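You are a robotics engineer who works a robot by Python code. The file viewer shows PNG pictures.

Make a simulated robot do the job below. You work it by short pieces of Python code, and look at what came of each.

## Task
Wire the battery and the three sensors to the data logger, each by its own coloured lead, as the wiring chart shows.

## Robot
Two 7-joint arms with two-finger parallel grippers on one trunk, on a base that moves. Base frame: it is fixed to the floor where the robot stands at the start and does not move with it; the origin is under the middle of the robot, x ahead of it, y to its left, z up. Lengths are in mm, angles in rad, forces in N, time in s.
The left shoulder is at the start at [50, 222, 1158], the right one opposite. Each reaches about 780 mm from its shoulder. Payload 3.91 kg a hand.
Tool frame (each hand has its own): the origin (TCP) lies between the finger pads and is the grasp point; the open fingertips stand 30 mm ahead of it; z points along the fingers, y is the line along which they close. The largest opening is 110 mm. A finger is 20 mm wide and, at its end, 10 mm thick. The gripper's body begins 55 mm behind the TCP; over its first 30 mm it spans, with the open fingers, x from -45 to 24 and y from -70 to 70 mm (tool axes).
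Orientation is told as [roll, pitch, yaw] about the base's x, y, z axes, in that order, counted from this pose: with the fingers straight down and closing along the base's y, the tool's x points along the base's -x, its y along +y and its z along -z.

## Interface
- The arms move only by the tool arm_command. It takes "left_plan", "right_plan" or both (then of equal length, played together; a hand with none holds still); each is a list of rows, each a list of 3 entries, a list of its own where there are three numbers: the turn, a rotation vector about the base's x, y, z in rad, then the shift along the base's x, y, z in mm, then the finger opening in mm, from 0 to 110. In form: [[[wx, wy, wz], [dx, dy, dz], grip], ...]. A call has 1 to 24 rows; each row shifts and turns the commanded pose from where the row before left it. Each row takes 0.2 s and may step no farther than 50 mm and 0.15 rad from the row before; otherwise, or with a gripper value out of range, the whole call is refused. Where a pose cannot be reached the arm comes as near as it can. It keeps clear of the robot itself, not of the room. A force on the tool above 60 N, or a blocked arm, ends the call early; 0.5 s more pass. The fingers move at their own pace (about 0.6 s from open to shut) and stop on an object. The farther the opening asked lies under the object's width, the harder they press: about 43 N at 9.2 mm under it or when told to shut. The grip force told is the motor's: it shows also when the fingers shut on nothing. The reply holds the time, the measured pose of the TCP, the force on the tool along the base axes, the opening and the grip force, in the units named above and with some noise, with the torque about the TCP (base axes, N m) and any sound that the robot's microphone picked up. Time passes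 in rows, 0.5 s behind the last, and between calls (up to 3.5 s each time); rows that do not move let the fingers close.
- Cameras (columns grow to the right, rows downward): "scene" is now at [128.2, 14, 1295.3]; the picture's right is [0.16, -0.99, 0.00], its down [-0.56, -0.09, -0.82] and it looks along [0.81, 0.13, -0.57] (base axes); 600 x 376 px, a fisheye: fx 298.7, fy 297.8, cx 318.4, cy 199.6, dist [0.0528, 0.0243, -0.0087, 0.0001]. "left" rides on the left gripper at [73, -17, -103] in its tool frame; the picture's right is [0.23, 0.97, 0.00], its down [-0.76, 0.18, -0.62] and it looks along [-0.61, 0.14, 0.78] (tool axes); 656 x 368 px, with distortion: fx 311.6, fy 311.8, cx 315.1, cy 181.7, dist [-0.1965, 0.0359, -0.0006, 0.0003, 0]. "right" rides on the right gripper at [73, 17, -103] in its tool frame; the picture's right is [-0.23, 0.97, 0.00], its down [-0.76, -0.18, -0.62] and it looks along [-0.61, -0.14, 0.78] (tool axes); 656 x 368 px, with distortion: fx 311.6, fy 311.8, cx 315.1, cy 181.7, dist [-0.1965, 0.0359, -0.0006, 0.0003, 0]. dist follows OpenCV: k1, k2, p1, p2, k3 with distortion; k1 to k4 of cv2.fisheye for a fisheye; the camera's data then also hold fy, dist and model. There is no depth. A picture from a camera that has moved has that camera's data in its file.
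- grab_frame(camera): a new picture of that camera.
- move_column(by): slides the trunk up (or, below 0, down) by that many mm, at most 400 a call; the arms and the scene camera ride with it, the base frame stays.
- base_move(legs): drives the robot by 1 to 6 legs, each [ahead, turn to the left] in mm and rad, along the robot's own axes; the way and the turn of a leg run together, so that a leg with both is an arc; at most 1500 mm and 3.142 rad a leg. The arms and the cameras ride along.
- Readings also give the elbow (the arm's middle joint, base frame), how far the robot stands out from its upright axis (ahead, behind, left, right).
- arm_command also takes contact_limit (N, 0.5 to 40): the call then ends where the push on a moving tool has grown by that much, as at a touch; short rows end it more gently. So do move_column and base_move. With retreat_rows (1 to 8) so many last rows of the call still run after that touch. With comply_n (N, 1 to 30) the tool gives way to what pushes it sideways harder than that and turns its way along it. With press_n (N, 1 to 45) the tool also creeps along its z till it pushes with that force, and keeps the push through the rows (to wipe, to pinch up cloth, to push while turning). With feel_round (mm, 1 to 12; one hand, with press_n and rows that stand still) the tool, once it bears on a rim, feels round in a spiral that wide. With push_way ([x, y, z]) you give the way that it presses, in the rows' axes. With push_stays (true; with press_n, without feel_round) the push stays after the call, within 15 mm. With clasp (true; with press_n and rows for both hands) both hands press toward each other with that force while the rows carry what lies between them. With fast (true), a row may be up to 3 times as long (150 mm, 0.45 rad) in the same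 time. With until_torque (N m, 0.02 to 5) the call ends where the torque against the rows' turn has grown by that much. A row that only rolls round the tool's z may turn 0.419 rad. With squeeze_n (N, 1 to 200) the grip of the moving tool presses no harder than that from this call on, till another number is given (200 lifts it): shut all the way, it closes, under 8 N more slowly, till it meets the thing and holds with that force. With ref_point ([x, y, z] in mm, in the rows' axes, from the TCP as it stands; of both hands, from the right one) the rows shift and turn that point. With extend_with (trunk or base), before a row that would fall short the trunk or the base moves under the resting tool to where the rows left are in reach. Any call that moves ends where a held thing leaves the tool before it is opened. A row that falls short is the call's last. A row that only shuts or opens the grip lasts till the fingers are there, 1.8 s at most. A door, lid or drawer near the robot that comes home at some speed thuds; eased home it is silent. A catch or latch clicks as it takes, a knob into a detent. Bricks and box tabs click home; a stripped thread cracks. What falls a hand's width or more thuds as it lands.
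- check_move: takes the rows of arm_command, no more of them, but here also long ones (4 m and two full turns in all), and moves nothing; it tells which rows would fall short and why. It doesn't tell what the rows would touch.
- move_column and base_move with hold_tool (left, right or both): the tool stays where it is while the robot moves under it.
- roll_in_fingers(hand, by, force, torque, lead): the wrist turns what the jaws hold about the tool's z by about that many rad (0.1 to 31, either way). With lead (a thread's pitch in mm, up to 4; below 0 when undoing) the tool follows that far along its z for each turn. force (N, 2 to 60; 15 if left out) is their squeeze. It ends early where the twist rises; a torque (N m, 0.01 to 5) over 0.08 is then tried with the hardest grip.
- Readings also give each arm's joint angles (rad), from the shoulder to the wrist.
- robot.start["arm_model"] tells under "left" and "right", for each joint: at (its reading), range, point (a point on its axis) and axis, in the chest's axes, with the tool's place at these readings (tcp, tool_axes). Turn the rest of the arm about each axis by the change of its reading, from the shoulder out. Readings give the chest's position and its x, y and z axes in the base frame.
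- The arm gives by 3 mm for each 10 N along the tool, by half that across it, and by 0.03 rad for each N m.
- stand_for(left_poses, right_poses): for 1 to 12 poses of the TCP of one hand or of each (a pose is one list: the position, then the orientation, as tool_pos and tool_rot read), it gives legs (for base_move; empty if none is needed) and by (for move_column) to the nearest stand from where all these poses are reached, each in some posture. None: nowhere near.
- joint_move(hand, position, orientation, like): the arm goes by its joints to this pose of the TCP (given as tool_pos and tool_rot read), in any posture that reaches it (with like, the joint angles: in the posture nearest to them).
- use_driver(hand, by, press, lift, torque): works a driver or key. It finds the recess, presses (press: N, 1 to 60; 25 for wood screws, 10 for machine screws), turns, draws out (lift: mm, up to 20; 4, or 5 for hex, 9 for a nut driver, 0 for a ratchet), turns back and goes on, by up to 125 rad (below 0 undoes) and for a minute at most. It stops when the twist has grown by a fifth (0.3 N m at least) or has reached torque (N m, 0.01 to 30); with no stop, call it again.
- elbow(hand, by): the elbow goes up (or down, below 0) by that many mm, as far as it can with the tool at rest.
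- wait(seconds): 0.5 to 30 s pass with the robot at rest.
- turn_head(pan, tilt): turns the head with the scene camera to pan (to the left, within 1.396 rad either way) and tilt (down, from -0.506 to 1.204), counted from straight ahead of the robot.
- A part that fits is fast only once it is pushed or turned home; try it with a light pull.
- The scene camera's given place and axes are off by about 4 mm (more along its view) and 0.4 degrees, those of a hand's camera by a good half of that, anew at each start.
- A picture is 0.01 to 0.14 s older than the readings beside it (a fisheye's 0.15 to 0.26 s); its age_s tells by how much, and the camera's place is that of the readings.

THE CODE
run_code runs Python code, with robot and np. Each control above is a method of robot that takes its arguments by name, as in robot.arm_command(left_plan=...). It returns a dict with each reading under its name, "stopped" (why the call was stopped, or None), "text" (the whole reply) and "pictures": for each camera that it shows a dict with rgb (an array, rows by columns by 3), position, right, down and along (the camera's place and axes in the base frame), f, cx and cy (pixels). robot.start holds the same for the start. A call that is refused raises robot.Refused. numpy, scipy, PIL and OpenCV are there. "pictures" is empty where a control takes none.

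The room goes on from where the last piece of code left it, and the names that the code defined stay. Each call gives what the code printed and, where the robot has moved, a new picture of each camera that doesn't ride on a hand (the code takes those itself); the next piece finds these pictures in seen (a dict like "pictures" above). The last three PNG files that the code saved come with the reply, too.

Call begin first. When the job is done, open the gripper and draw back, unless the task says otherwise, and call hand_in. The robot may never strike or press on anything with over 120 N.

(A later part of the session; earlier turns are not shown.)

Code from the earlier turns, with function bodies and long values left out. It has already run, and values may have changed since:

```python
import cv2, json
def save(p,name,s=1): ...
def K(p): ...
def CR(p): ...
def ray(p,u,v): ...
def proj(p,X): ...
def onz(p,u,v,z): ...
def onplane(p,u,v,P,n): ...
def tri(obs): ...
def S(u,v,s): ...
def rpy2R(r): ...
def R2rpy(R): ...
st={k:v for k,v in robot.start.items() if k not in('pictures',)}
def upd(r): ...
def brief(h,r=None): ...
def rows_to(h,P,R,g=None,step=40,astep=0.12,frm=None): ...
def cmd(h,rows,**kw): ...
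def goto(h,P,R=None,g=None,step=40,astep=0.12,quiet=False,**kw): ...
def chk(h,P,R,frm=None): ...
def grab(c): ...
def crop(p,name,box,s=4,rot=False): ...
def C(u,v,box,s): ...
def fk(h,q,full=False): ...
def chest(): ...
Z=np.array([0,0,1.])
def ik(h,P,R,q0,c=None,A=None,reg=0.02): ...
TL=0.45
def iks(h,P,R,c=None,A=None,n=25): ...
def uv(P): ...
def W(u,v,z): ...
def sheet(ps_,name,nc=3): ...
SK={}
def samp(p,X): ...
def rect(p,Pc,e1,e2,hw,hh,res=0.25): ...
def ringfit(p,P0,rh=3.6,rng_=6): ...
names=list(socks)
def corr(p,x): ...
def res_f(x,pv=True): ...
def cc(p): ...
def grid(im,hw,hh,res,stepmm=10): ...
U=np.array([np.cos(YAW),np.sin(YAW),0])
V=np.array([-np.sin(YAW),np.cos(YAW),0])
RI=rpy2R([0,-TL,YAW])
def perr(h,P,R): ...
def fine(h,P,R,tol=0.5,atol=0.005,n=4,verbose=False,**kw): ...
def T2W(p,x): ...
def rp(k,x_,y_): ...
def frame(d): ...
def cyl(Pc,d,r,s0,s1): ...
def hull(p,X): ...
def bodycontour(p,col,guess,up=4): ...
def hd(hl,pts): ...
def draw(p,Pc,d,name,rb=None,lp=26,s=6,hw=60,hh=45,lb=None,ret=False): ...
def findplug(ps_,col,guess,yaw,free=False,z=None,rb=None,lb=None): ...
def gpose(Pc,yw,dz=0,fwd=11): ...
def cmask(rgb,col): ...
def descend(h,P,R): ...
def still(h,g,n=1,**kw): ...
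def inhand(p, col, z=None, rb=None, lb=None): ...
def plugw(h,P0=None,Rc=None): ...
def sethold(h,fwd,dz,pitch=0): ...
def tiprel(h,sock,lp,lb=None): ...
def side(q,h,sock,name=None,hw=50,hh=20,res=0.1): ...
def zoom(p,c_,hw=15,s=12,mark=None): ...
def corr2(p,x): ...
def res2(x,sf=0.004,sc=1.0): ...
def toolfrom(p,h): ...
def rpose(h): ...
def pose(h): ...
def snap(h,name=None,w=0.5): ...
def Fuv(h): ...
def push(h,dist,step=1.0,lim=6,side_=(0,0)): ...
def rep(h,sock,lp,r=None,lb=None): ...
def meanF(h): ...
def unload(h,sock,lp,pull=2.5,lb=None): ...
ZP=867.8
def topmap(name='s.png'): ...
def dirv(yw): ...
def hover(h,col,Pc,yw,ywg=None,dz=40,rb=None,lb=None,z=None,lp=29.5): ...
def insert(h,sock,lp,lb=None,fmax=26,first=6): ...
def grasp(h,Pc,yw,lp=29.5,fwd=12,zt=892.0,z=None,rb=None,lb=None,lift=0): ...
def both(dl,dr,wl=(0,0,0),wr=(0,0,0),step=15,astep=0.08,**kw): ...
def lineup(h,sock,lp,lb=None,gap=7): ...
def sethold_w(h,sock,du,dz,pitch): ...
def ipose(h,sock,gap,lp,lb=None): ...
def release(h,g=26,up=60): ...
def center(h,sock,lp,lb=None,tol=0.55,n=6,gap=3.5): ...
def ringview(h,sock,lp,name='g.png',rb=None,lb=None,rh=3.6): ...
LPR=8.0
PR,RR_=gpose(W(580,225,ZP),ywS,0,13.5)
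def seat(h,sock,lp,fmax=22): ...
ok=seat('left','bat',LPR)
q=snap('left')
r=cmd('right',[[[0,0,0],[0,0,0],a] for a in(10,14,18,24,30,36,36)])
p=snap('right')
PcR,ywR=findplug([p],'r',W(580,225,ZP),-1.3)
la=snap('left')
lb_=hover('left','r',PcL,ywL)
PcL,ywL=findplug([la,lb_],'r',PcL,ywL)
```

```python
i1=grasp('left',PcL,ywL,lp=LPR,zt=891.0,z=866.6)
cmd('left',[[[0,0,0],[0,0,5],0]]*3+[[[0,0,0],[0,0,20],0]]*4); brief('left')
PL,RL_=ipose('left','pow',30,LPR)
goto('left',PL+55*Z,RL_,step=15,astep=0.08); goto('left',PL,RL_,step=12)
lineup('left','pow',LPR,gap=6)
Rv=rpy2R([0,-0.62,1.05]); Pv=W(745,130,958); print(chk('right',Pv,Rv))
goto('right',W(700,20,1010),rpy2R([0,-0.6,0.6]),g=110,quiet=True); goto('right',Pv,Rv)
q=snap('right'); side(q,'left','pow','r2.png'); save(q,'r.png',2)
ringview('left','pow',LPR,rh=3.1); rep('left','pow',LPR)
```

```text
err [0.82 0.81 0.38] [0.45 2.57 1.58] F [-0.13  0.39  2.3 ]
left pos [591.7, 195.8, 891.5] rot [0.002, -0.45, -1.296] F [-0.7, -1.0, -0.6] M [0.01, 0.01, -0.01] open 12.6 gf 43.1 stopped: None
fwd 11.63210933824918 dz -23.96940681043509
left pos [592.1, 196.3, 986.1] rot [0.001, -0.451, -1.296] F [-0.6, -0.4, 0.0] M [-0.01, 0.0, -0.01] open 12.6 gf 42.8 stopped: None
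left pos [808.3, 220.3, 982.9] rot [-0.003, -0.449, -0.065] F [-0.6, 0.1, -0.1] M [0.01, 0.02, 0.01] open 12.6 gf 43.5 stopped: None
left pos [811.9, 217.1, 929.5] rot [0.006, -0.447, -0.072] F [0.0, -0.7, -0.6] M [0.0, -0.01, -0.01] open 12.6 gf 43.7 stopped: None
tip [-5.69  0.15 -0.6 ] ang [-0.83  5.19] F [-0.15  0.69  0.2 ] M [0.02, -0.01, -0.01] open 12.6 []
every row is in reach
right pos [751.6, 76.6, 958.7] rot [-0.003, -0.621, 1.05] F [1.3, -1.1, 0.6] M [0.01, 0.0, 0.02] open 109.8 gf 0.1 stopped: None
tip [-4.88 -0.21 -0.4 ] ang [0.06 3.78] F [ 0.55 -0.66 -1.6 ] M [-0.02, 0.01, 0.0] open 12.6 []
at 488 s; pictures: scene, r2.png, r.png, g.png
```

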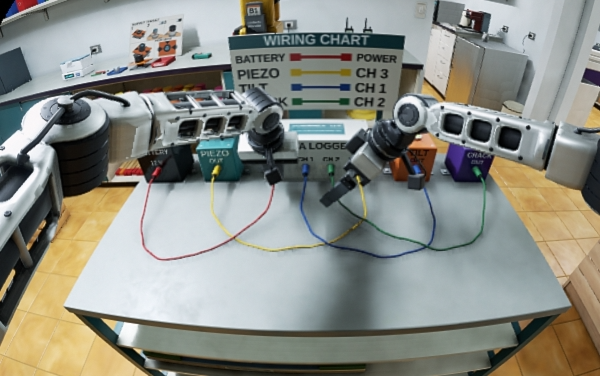

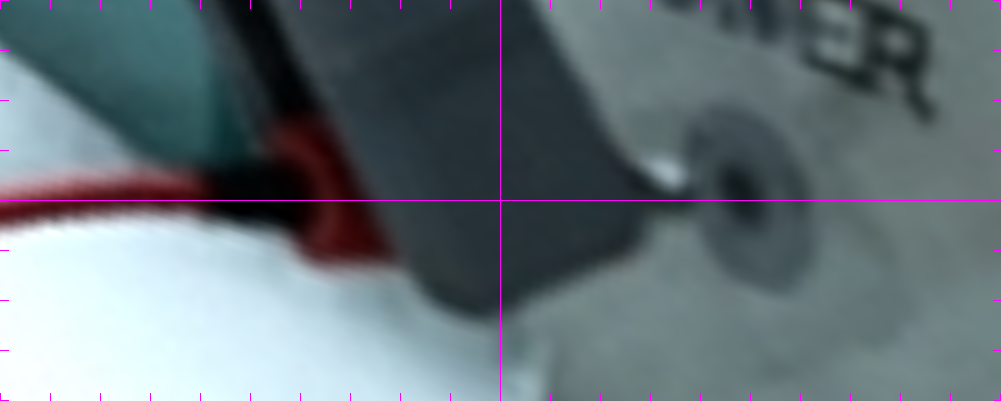

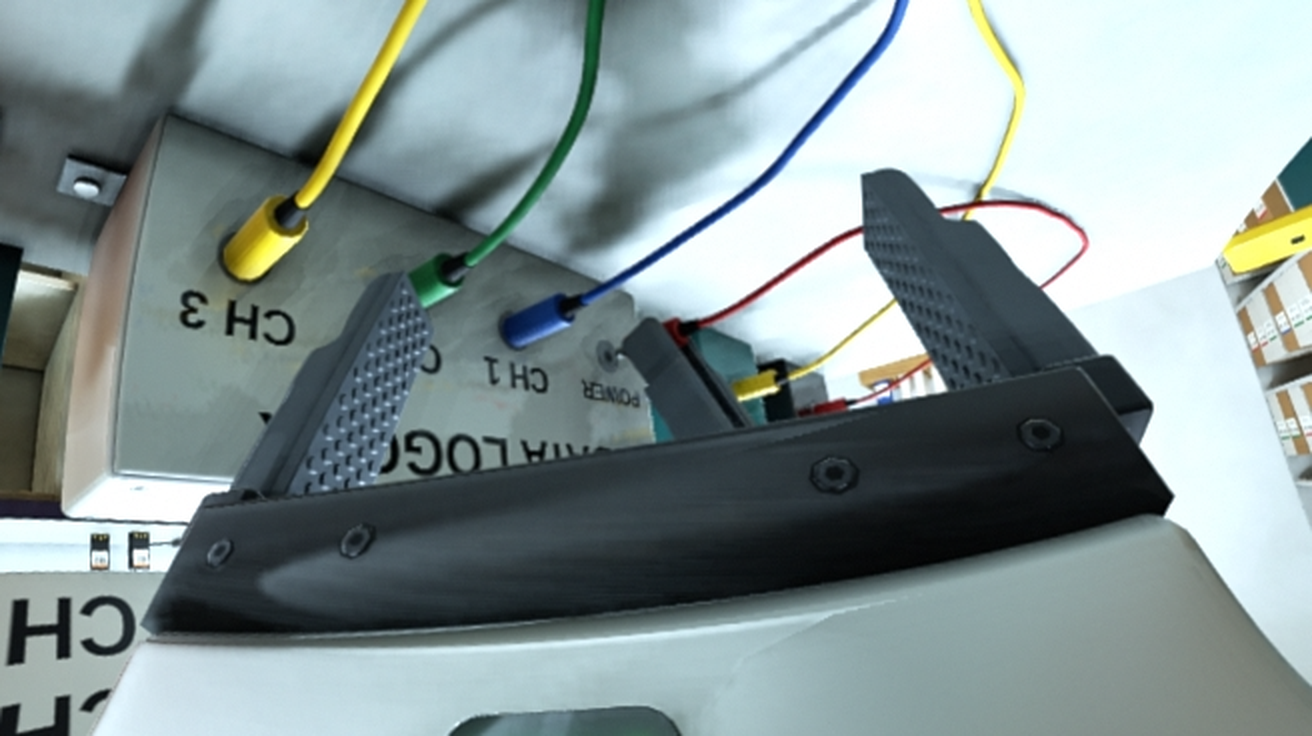

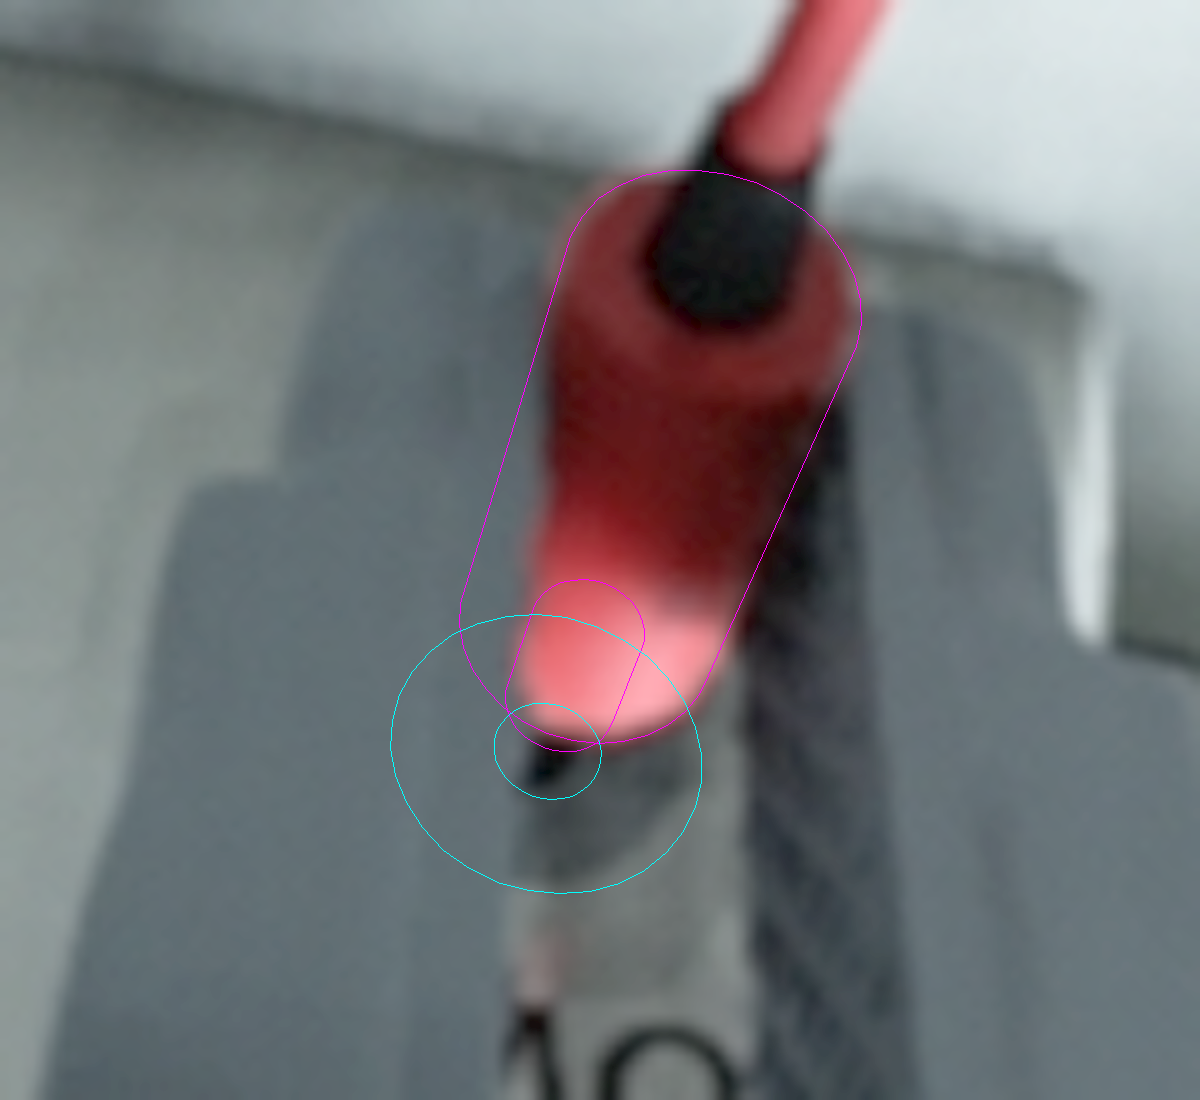

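```python
SK['pow']=SK['pow']-0.7*V-0.9*Z
center('left','pow',LPR,gap=3,tol=0.5)
t,a=tiprel('left','pow',LPR)
r=push('left',4-t[0],0.7,5,(-t[1]*0.7,-t[2]*0.7)); rep('left','pow',LPR,r)
t,a=tiprel('left','pow',LPR)
if t[0]>1.8:
    ok=seat('left','pow',LPR); print(ok)
q=snap('right'); side(q,'left','pow','r2.png')
ringview('left','pow',LPR,rh=3.1)
```

```text
tip [-4.23  0.06  0.22] ang [-0.71  4.03] F [-0.25  0.78 -1.7 ] M [-0.02, 0.03, -0.01] open 12.6 []
STOP stopped in row 12 (left hand): the force on the tool changed by as much as was asked; the commanded pose now lies on the row's line, as far along as the tool got
tip [ 3.08 -0.94  1.59] ang [0.48 7.94] F [0.64 0.95 1.8 ] M [0.0, -0.07, 0.01] open 12.6 []
tip [1.65 0.43 0.17] ang [-0.74  1.55] F [-4.81 -0.03  1.7 ] M [0.03, 0.02, 0.05] open 12.6 []
tip [ 2.35 -0.44  0.78] ang [ 2.95 -1.31] F [-6.66  2.15  2.  ] M [-0.01, 0.12, 0.03] open 12.6 []
tip [ 3.82 -0.27  0.74] ang [-0.9  -6.56] F [-9.17  0.78  0.4 ] M [0.06, 0.21, 0.01] open 12.6 []
tip [4.82 0.67 1.53] ang [-2.9  -6.94] F [-11.88  -0.71   1.5 ] M [0.02, 0.25, 0.01] open 12.6 []
tip [6.88 0.13 1.53] ang [ 0.17 -6.64] F [-9.39  0.96  1.5 ] M [0.05, 0.16, 0.02] open 12.6 ['heard: snap']
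tip [8.97 0.31 1.61] ang [ 0.35 -9.96] F [-11.52   1.32   0.2 ] M [0.06, 0.26, 0.03] open 12.6 []
tip [ 9.17  0.1  -0.39] ang [ -0.56 -17.2 ] F [-16.46   3.29   0.9 ] M [0.08, 0.42, 0.04] open 12.6 []
True
at 500 s; pictures: scene, r2.png, g.png
```

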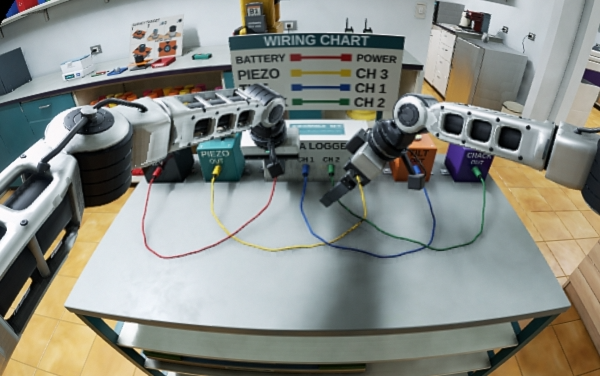

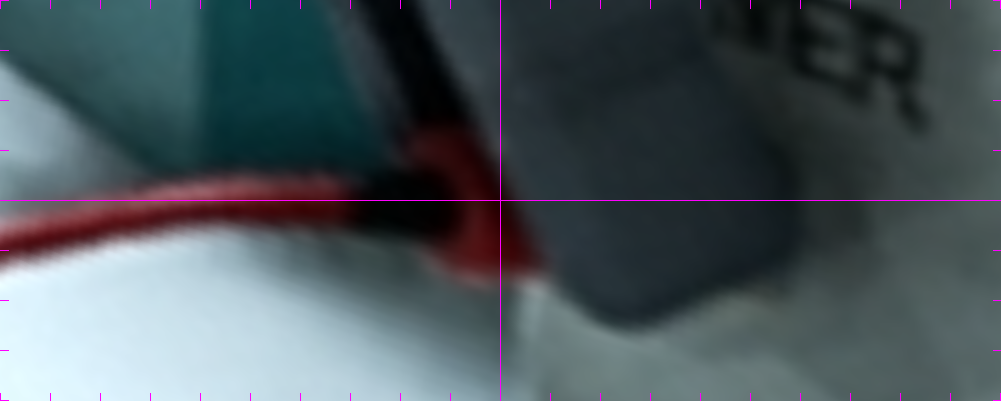

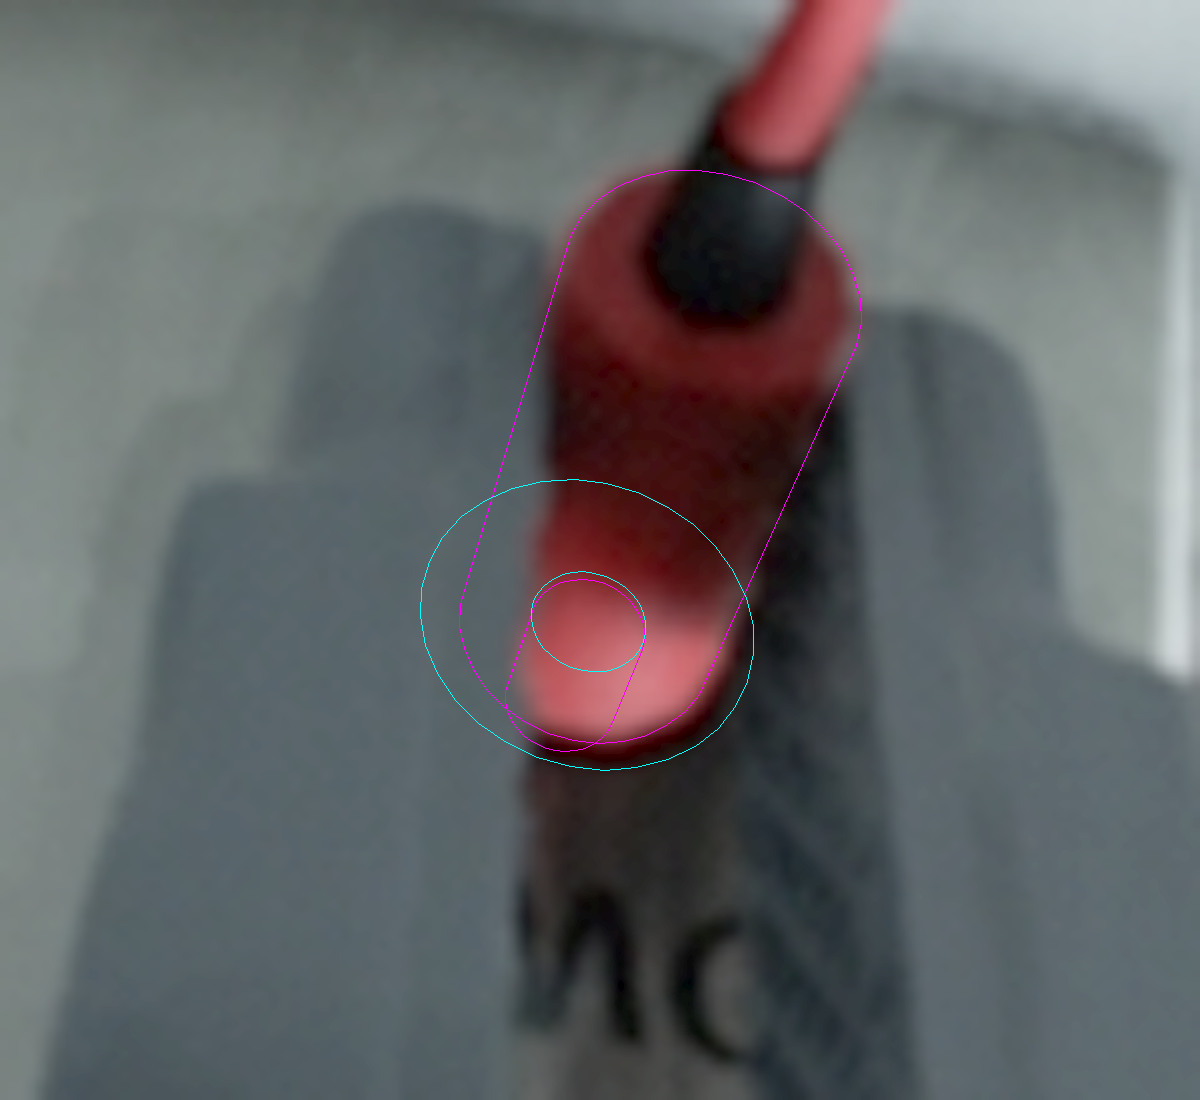

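```python
unload('left','pow',LPR,pull=2.0); release('left')
goto('left',W(740,400,1020),RI,g=110,quiet=True)
def sv(q,sock): 
    im=grid(rect(q,SK[sock]-U*20,U,-Z,30,15,0.1),30,15,0.1,5); cv2.line(im,(500,0),(500,300),(0,255,255),1); cv2.putText(im,sock,(10,30),0,0.9,(255,255,255),2); return im
out={}
goto('right',W(760,135,975),rpy2R([0,-0.5,1.2]),quiet=True); q=snap('right'); out['pow']=sv(q,'pow'); out['ch1']=sv(q,'ch1')
save(q,'r.png',2)
goto('right',W(760,0,975),rpy2R([0,-0.5,1.2]),quiet=True); q=snap('right'); out['ch3']=sv(q,'ch3'); out['ch2']=sv(q,'ch2')
goto('right',W(760,-130,975),rpy2R([0,-0.5,1.2]),quiet=True); q=snap('right'); out['tilt']=sv(q,'tilt')
goto('right',W(750,-270,975),rpy2R([0,-0.5,1.0]),quiet=True); q=snap('right'); out['crack']=sv(q,'crack'); brief('right')
goto('left',W(760,490,975),rpy2R([0,-0.5,-1.3]),quiet=True); q=snap('left'); out['piezo']=sv(q,'piezo')
goto('left',W(750,640,975),rpy2R([0,-0.5,-1.1]),quiet=True); q=snap('left'); out['bat']=sv(q,'bat'); brief('left')
sheet([out[n] for n in names],'g.png',3)
```

```text
tip [9.31 0.62 1.04] ang [0.28 3.46] F [ 2.71 -0.02 -3.  ] M [-0.01, 0.08, -0.01] open 12.6 []
None 25.8 [ 0.33 -0.48  0.1 ]
left pos [810.3, 220.2, 989.9] rot [-0.005, -0.456, -0.069] F [0.6, 0.2, -0.5] M [-0.01, 0.01, -0.02] open 25.8 gf 0.0 stopped: None
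right pos [731.7, -318.3, 973.9] rot [0.0, -0.499, 1.012] F [-0.1, -0.1, 0.4] M [-0.03, -0.05, 0.0] open 109.8 gf 0.1 stopped: None
left pos [793.1, 588.0, 975.9] rot [0.004, -0.503, -1.109] F [0.0, 0.0, 0.8] M [-0.03, 0.0, -0.01] open 109.9 gf 0.0 stopped: None
at 522 s; pictures: scene, r.png, g.png
```

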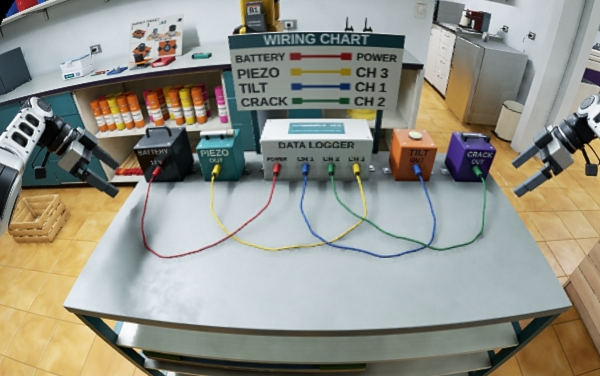

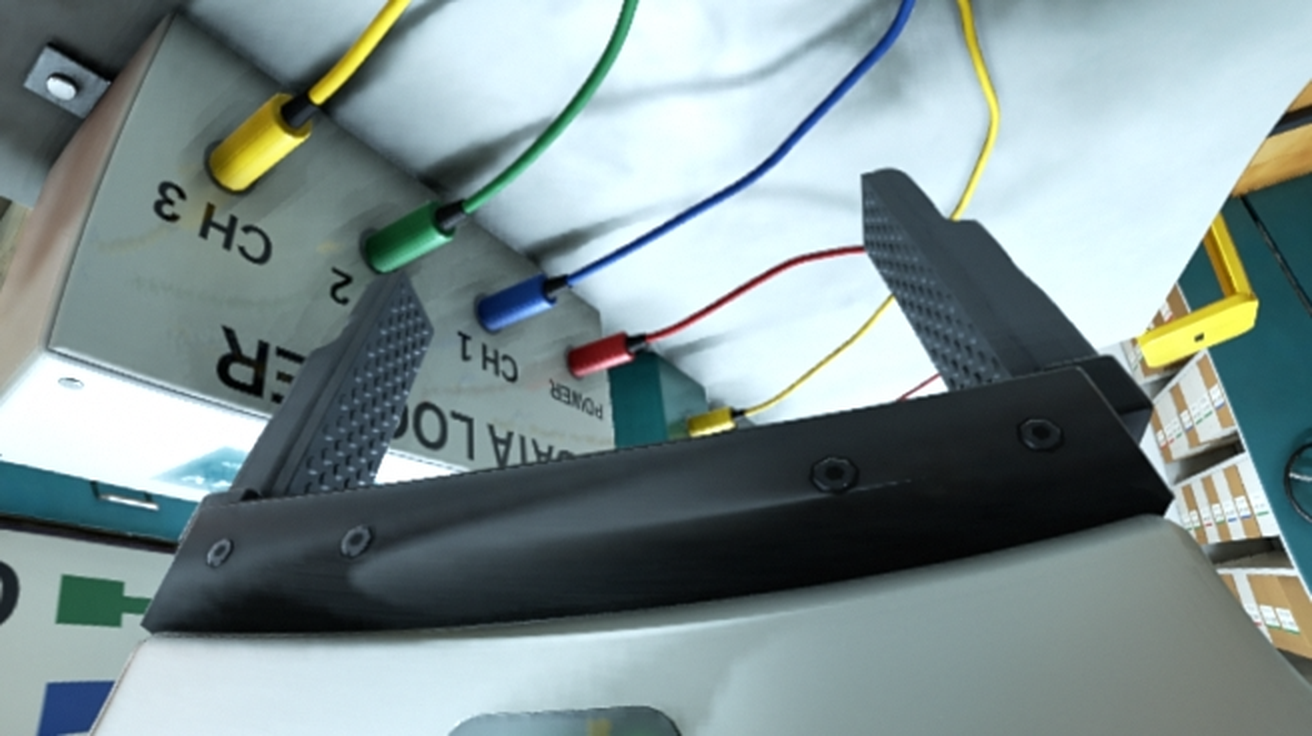

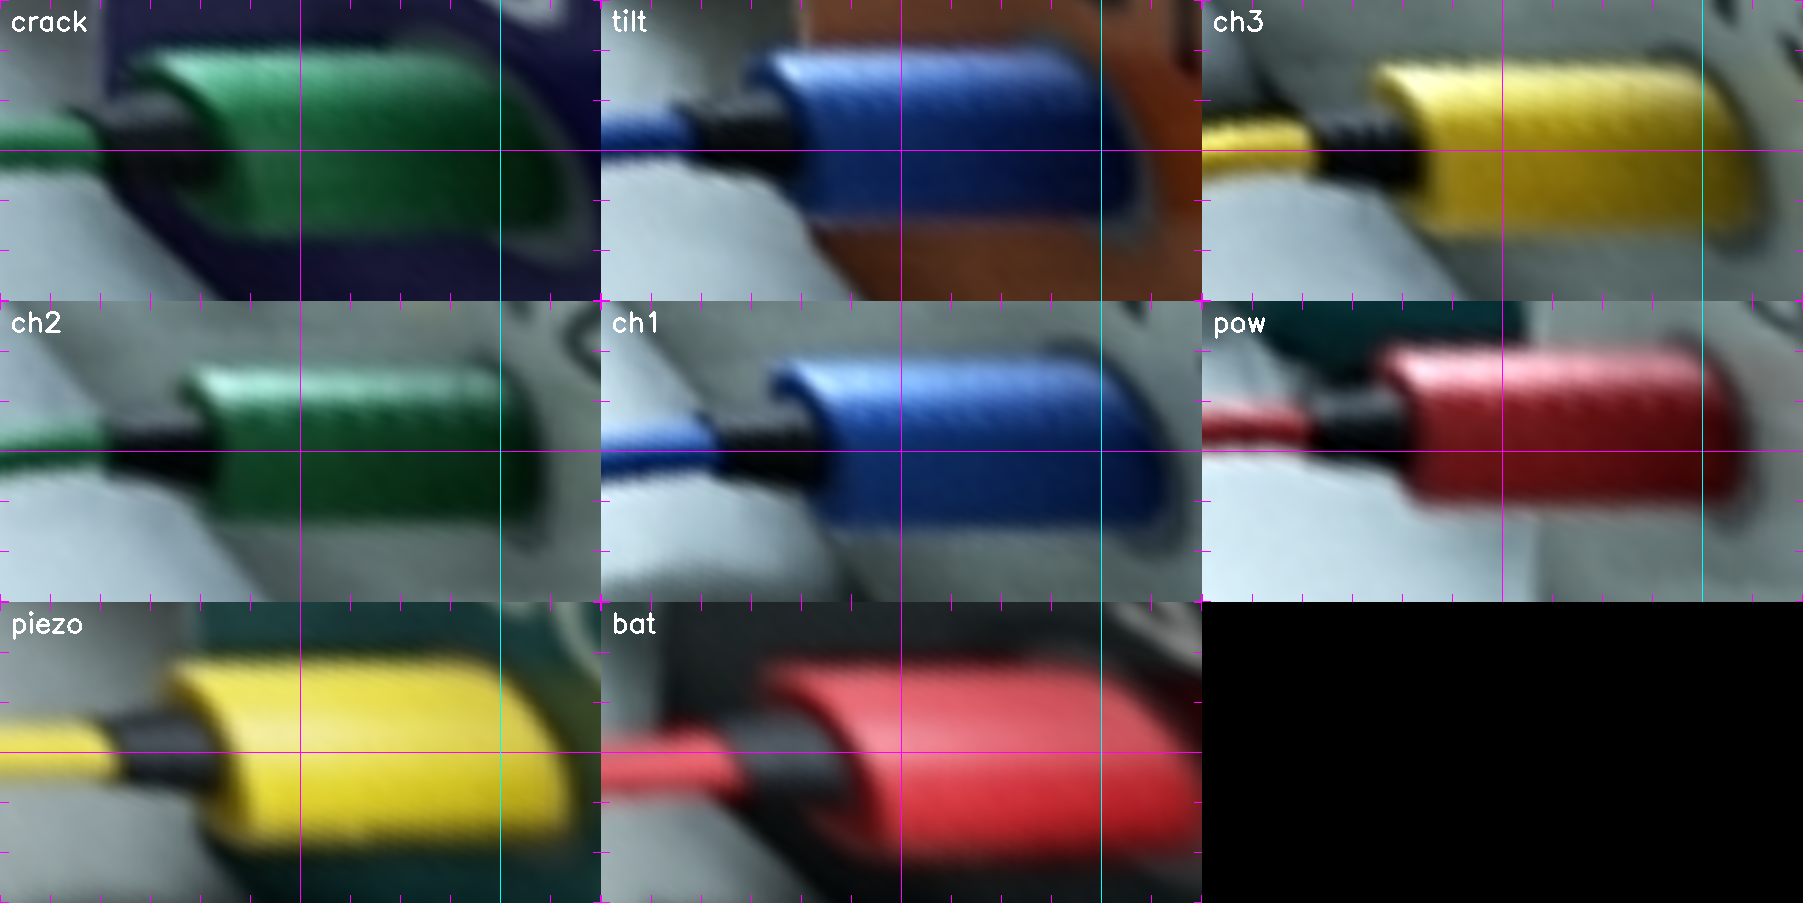

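```python
goto('left',W(680,620,1050),rpy2R([0,-TL,-0.6]),quiet=True); goto('right',W(680,-260,1050),rpy2R([0,-TL,0.5]),quiet=True)
goto('left',W(540,600,1100),RI); goto('right',W(540,-240,1100),RI)
r=upd(robot.wait(seconds=3)); print(r.get('heard'))
s_=grab('scene'); crop(s_,'s.png',(110,25,520,285),4)
```

```text
left pos [581.6, 560.5, 1098.3] rot [-0.001, -0.451, -0.064] F [0.2, -0.2, 0.0] M [-0.02, 0.0, 0.02] open 109.9 gf 0.0 stopped: None
right pos [519.1, -277.2, 1099.4] rot [-0.004, -0.451, -0.075] F [0.3, 0.2, 0.1] M [-0.04, -0.01, 0.0] open 109.8 gf 0.2 stopped: None
None
at 531 s; pictures: scene, s.png
```

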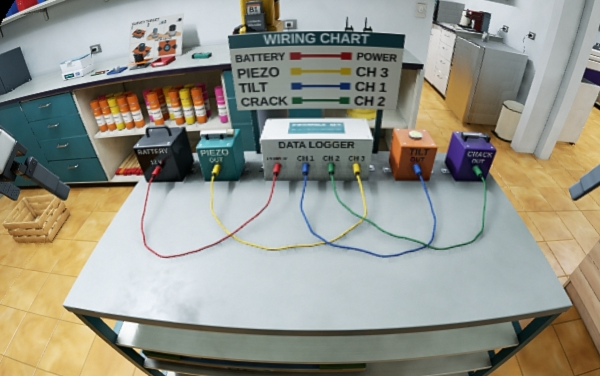

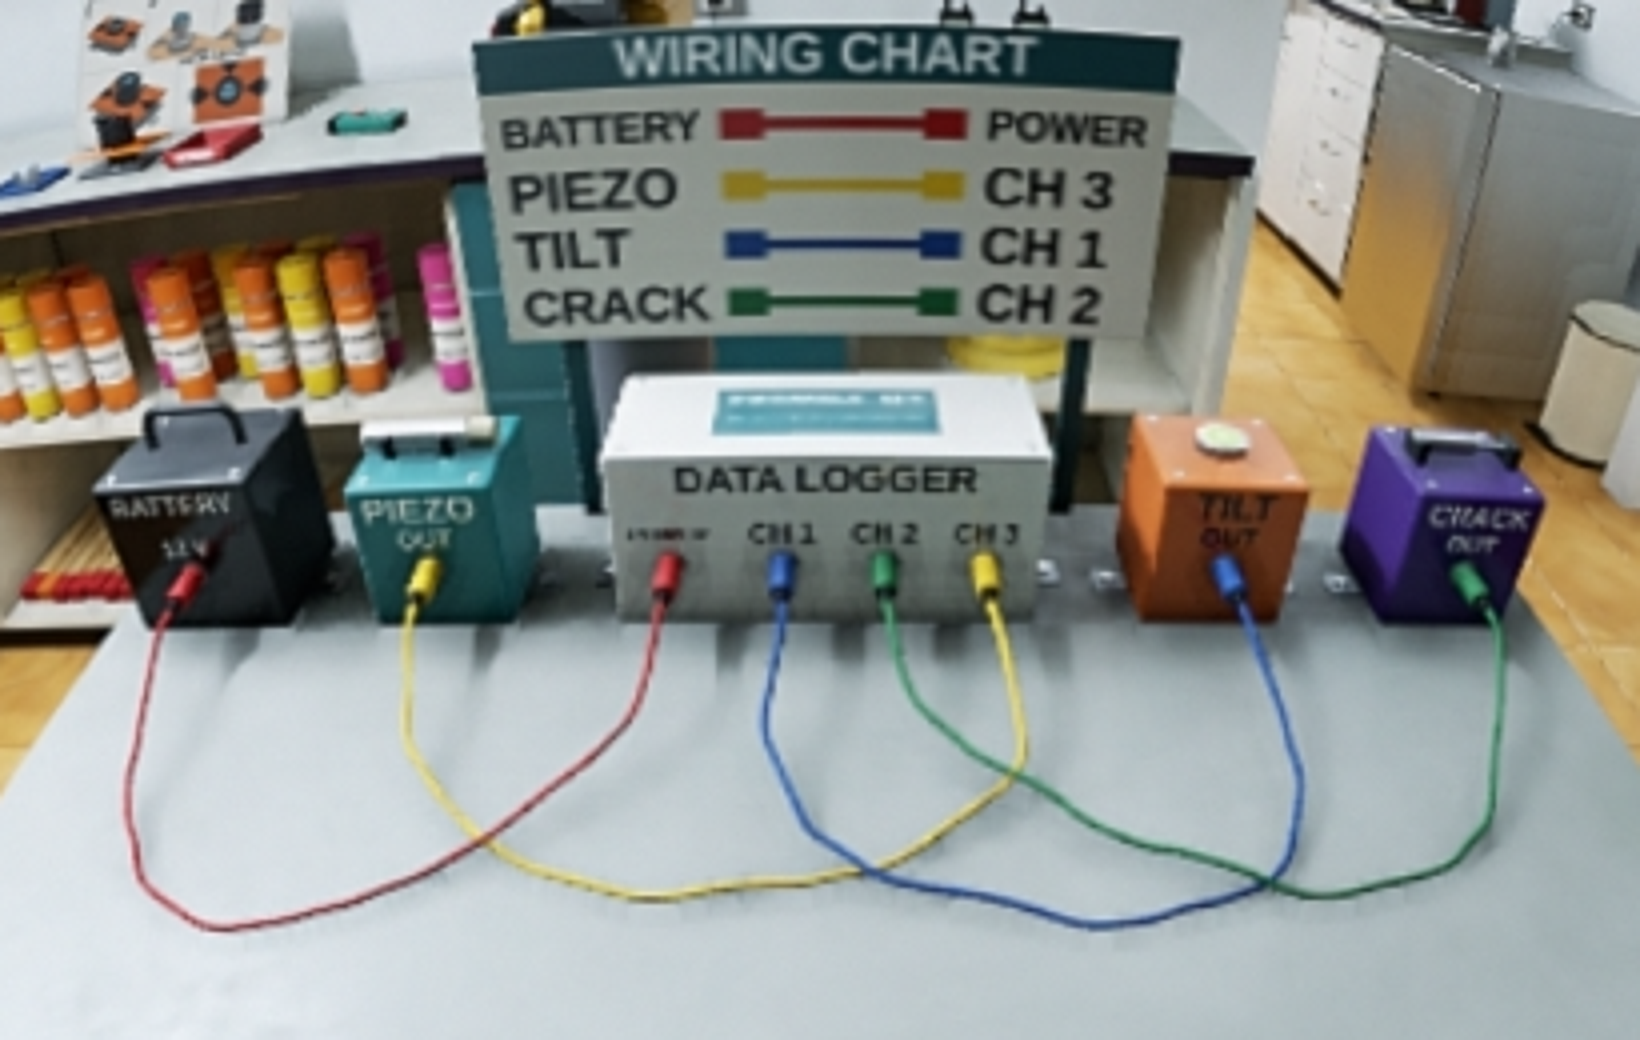

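Request:
hand_in()

```text
Handed in.
```

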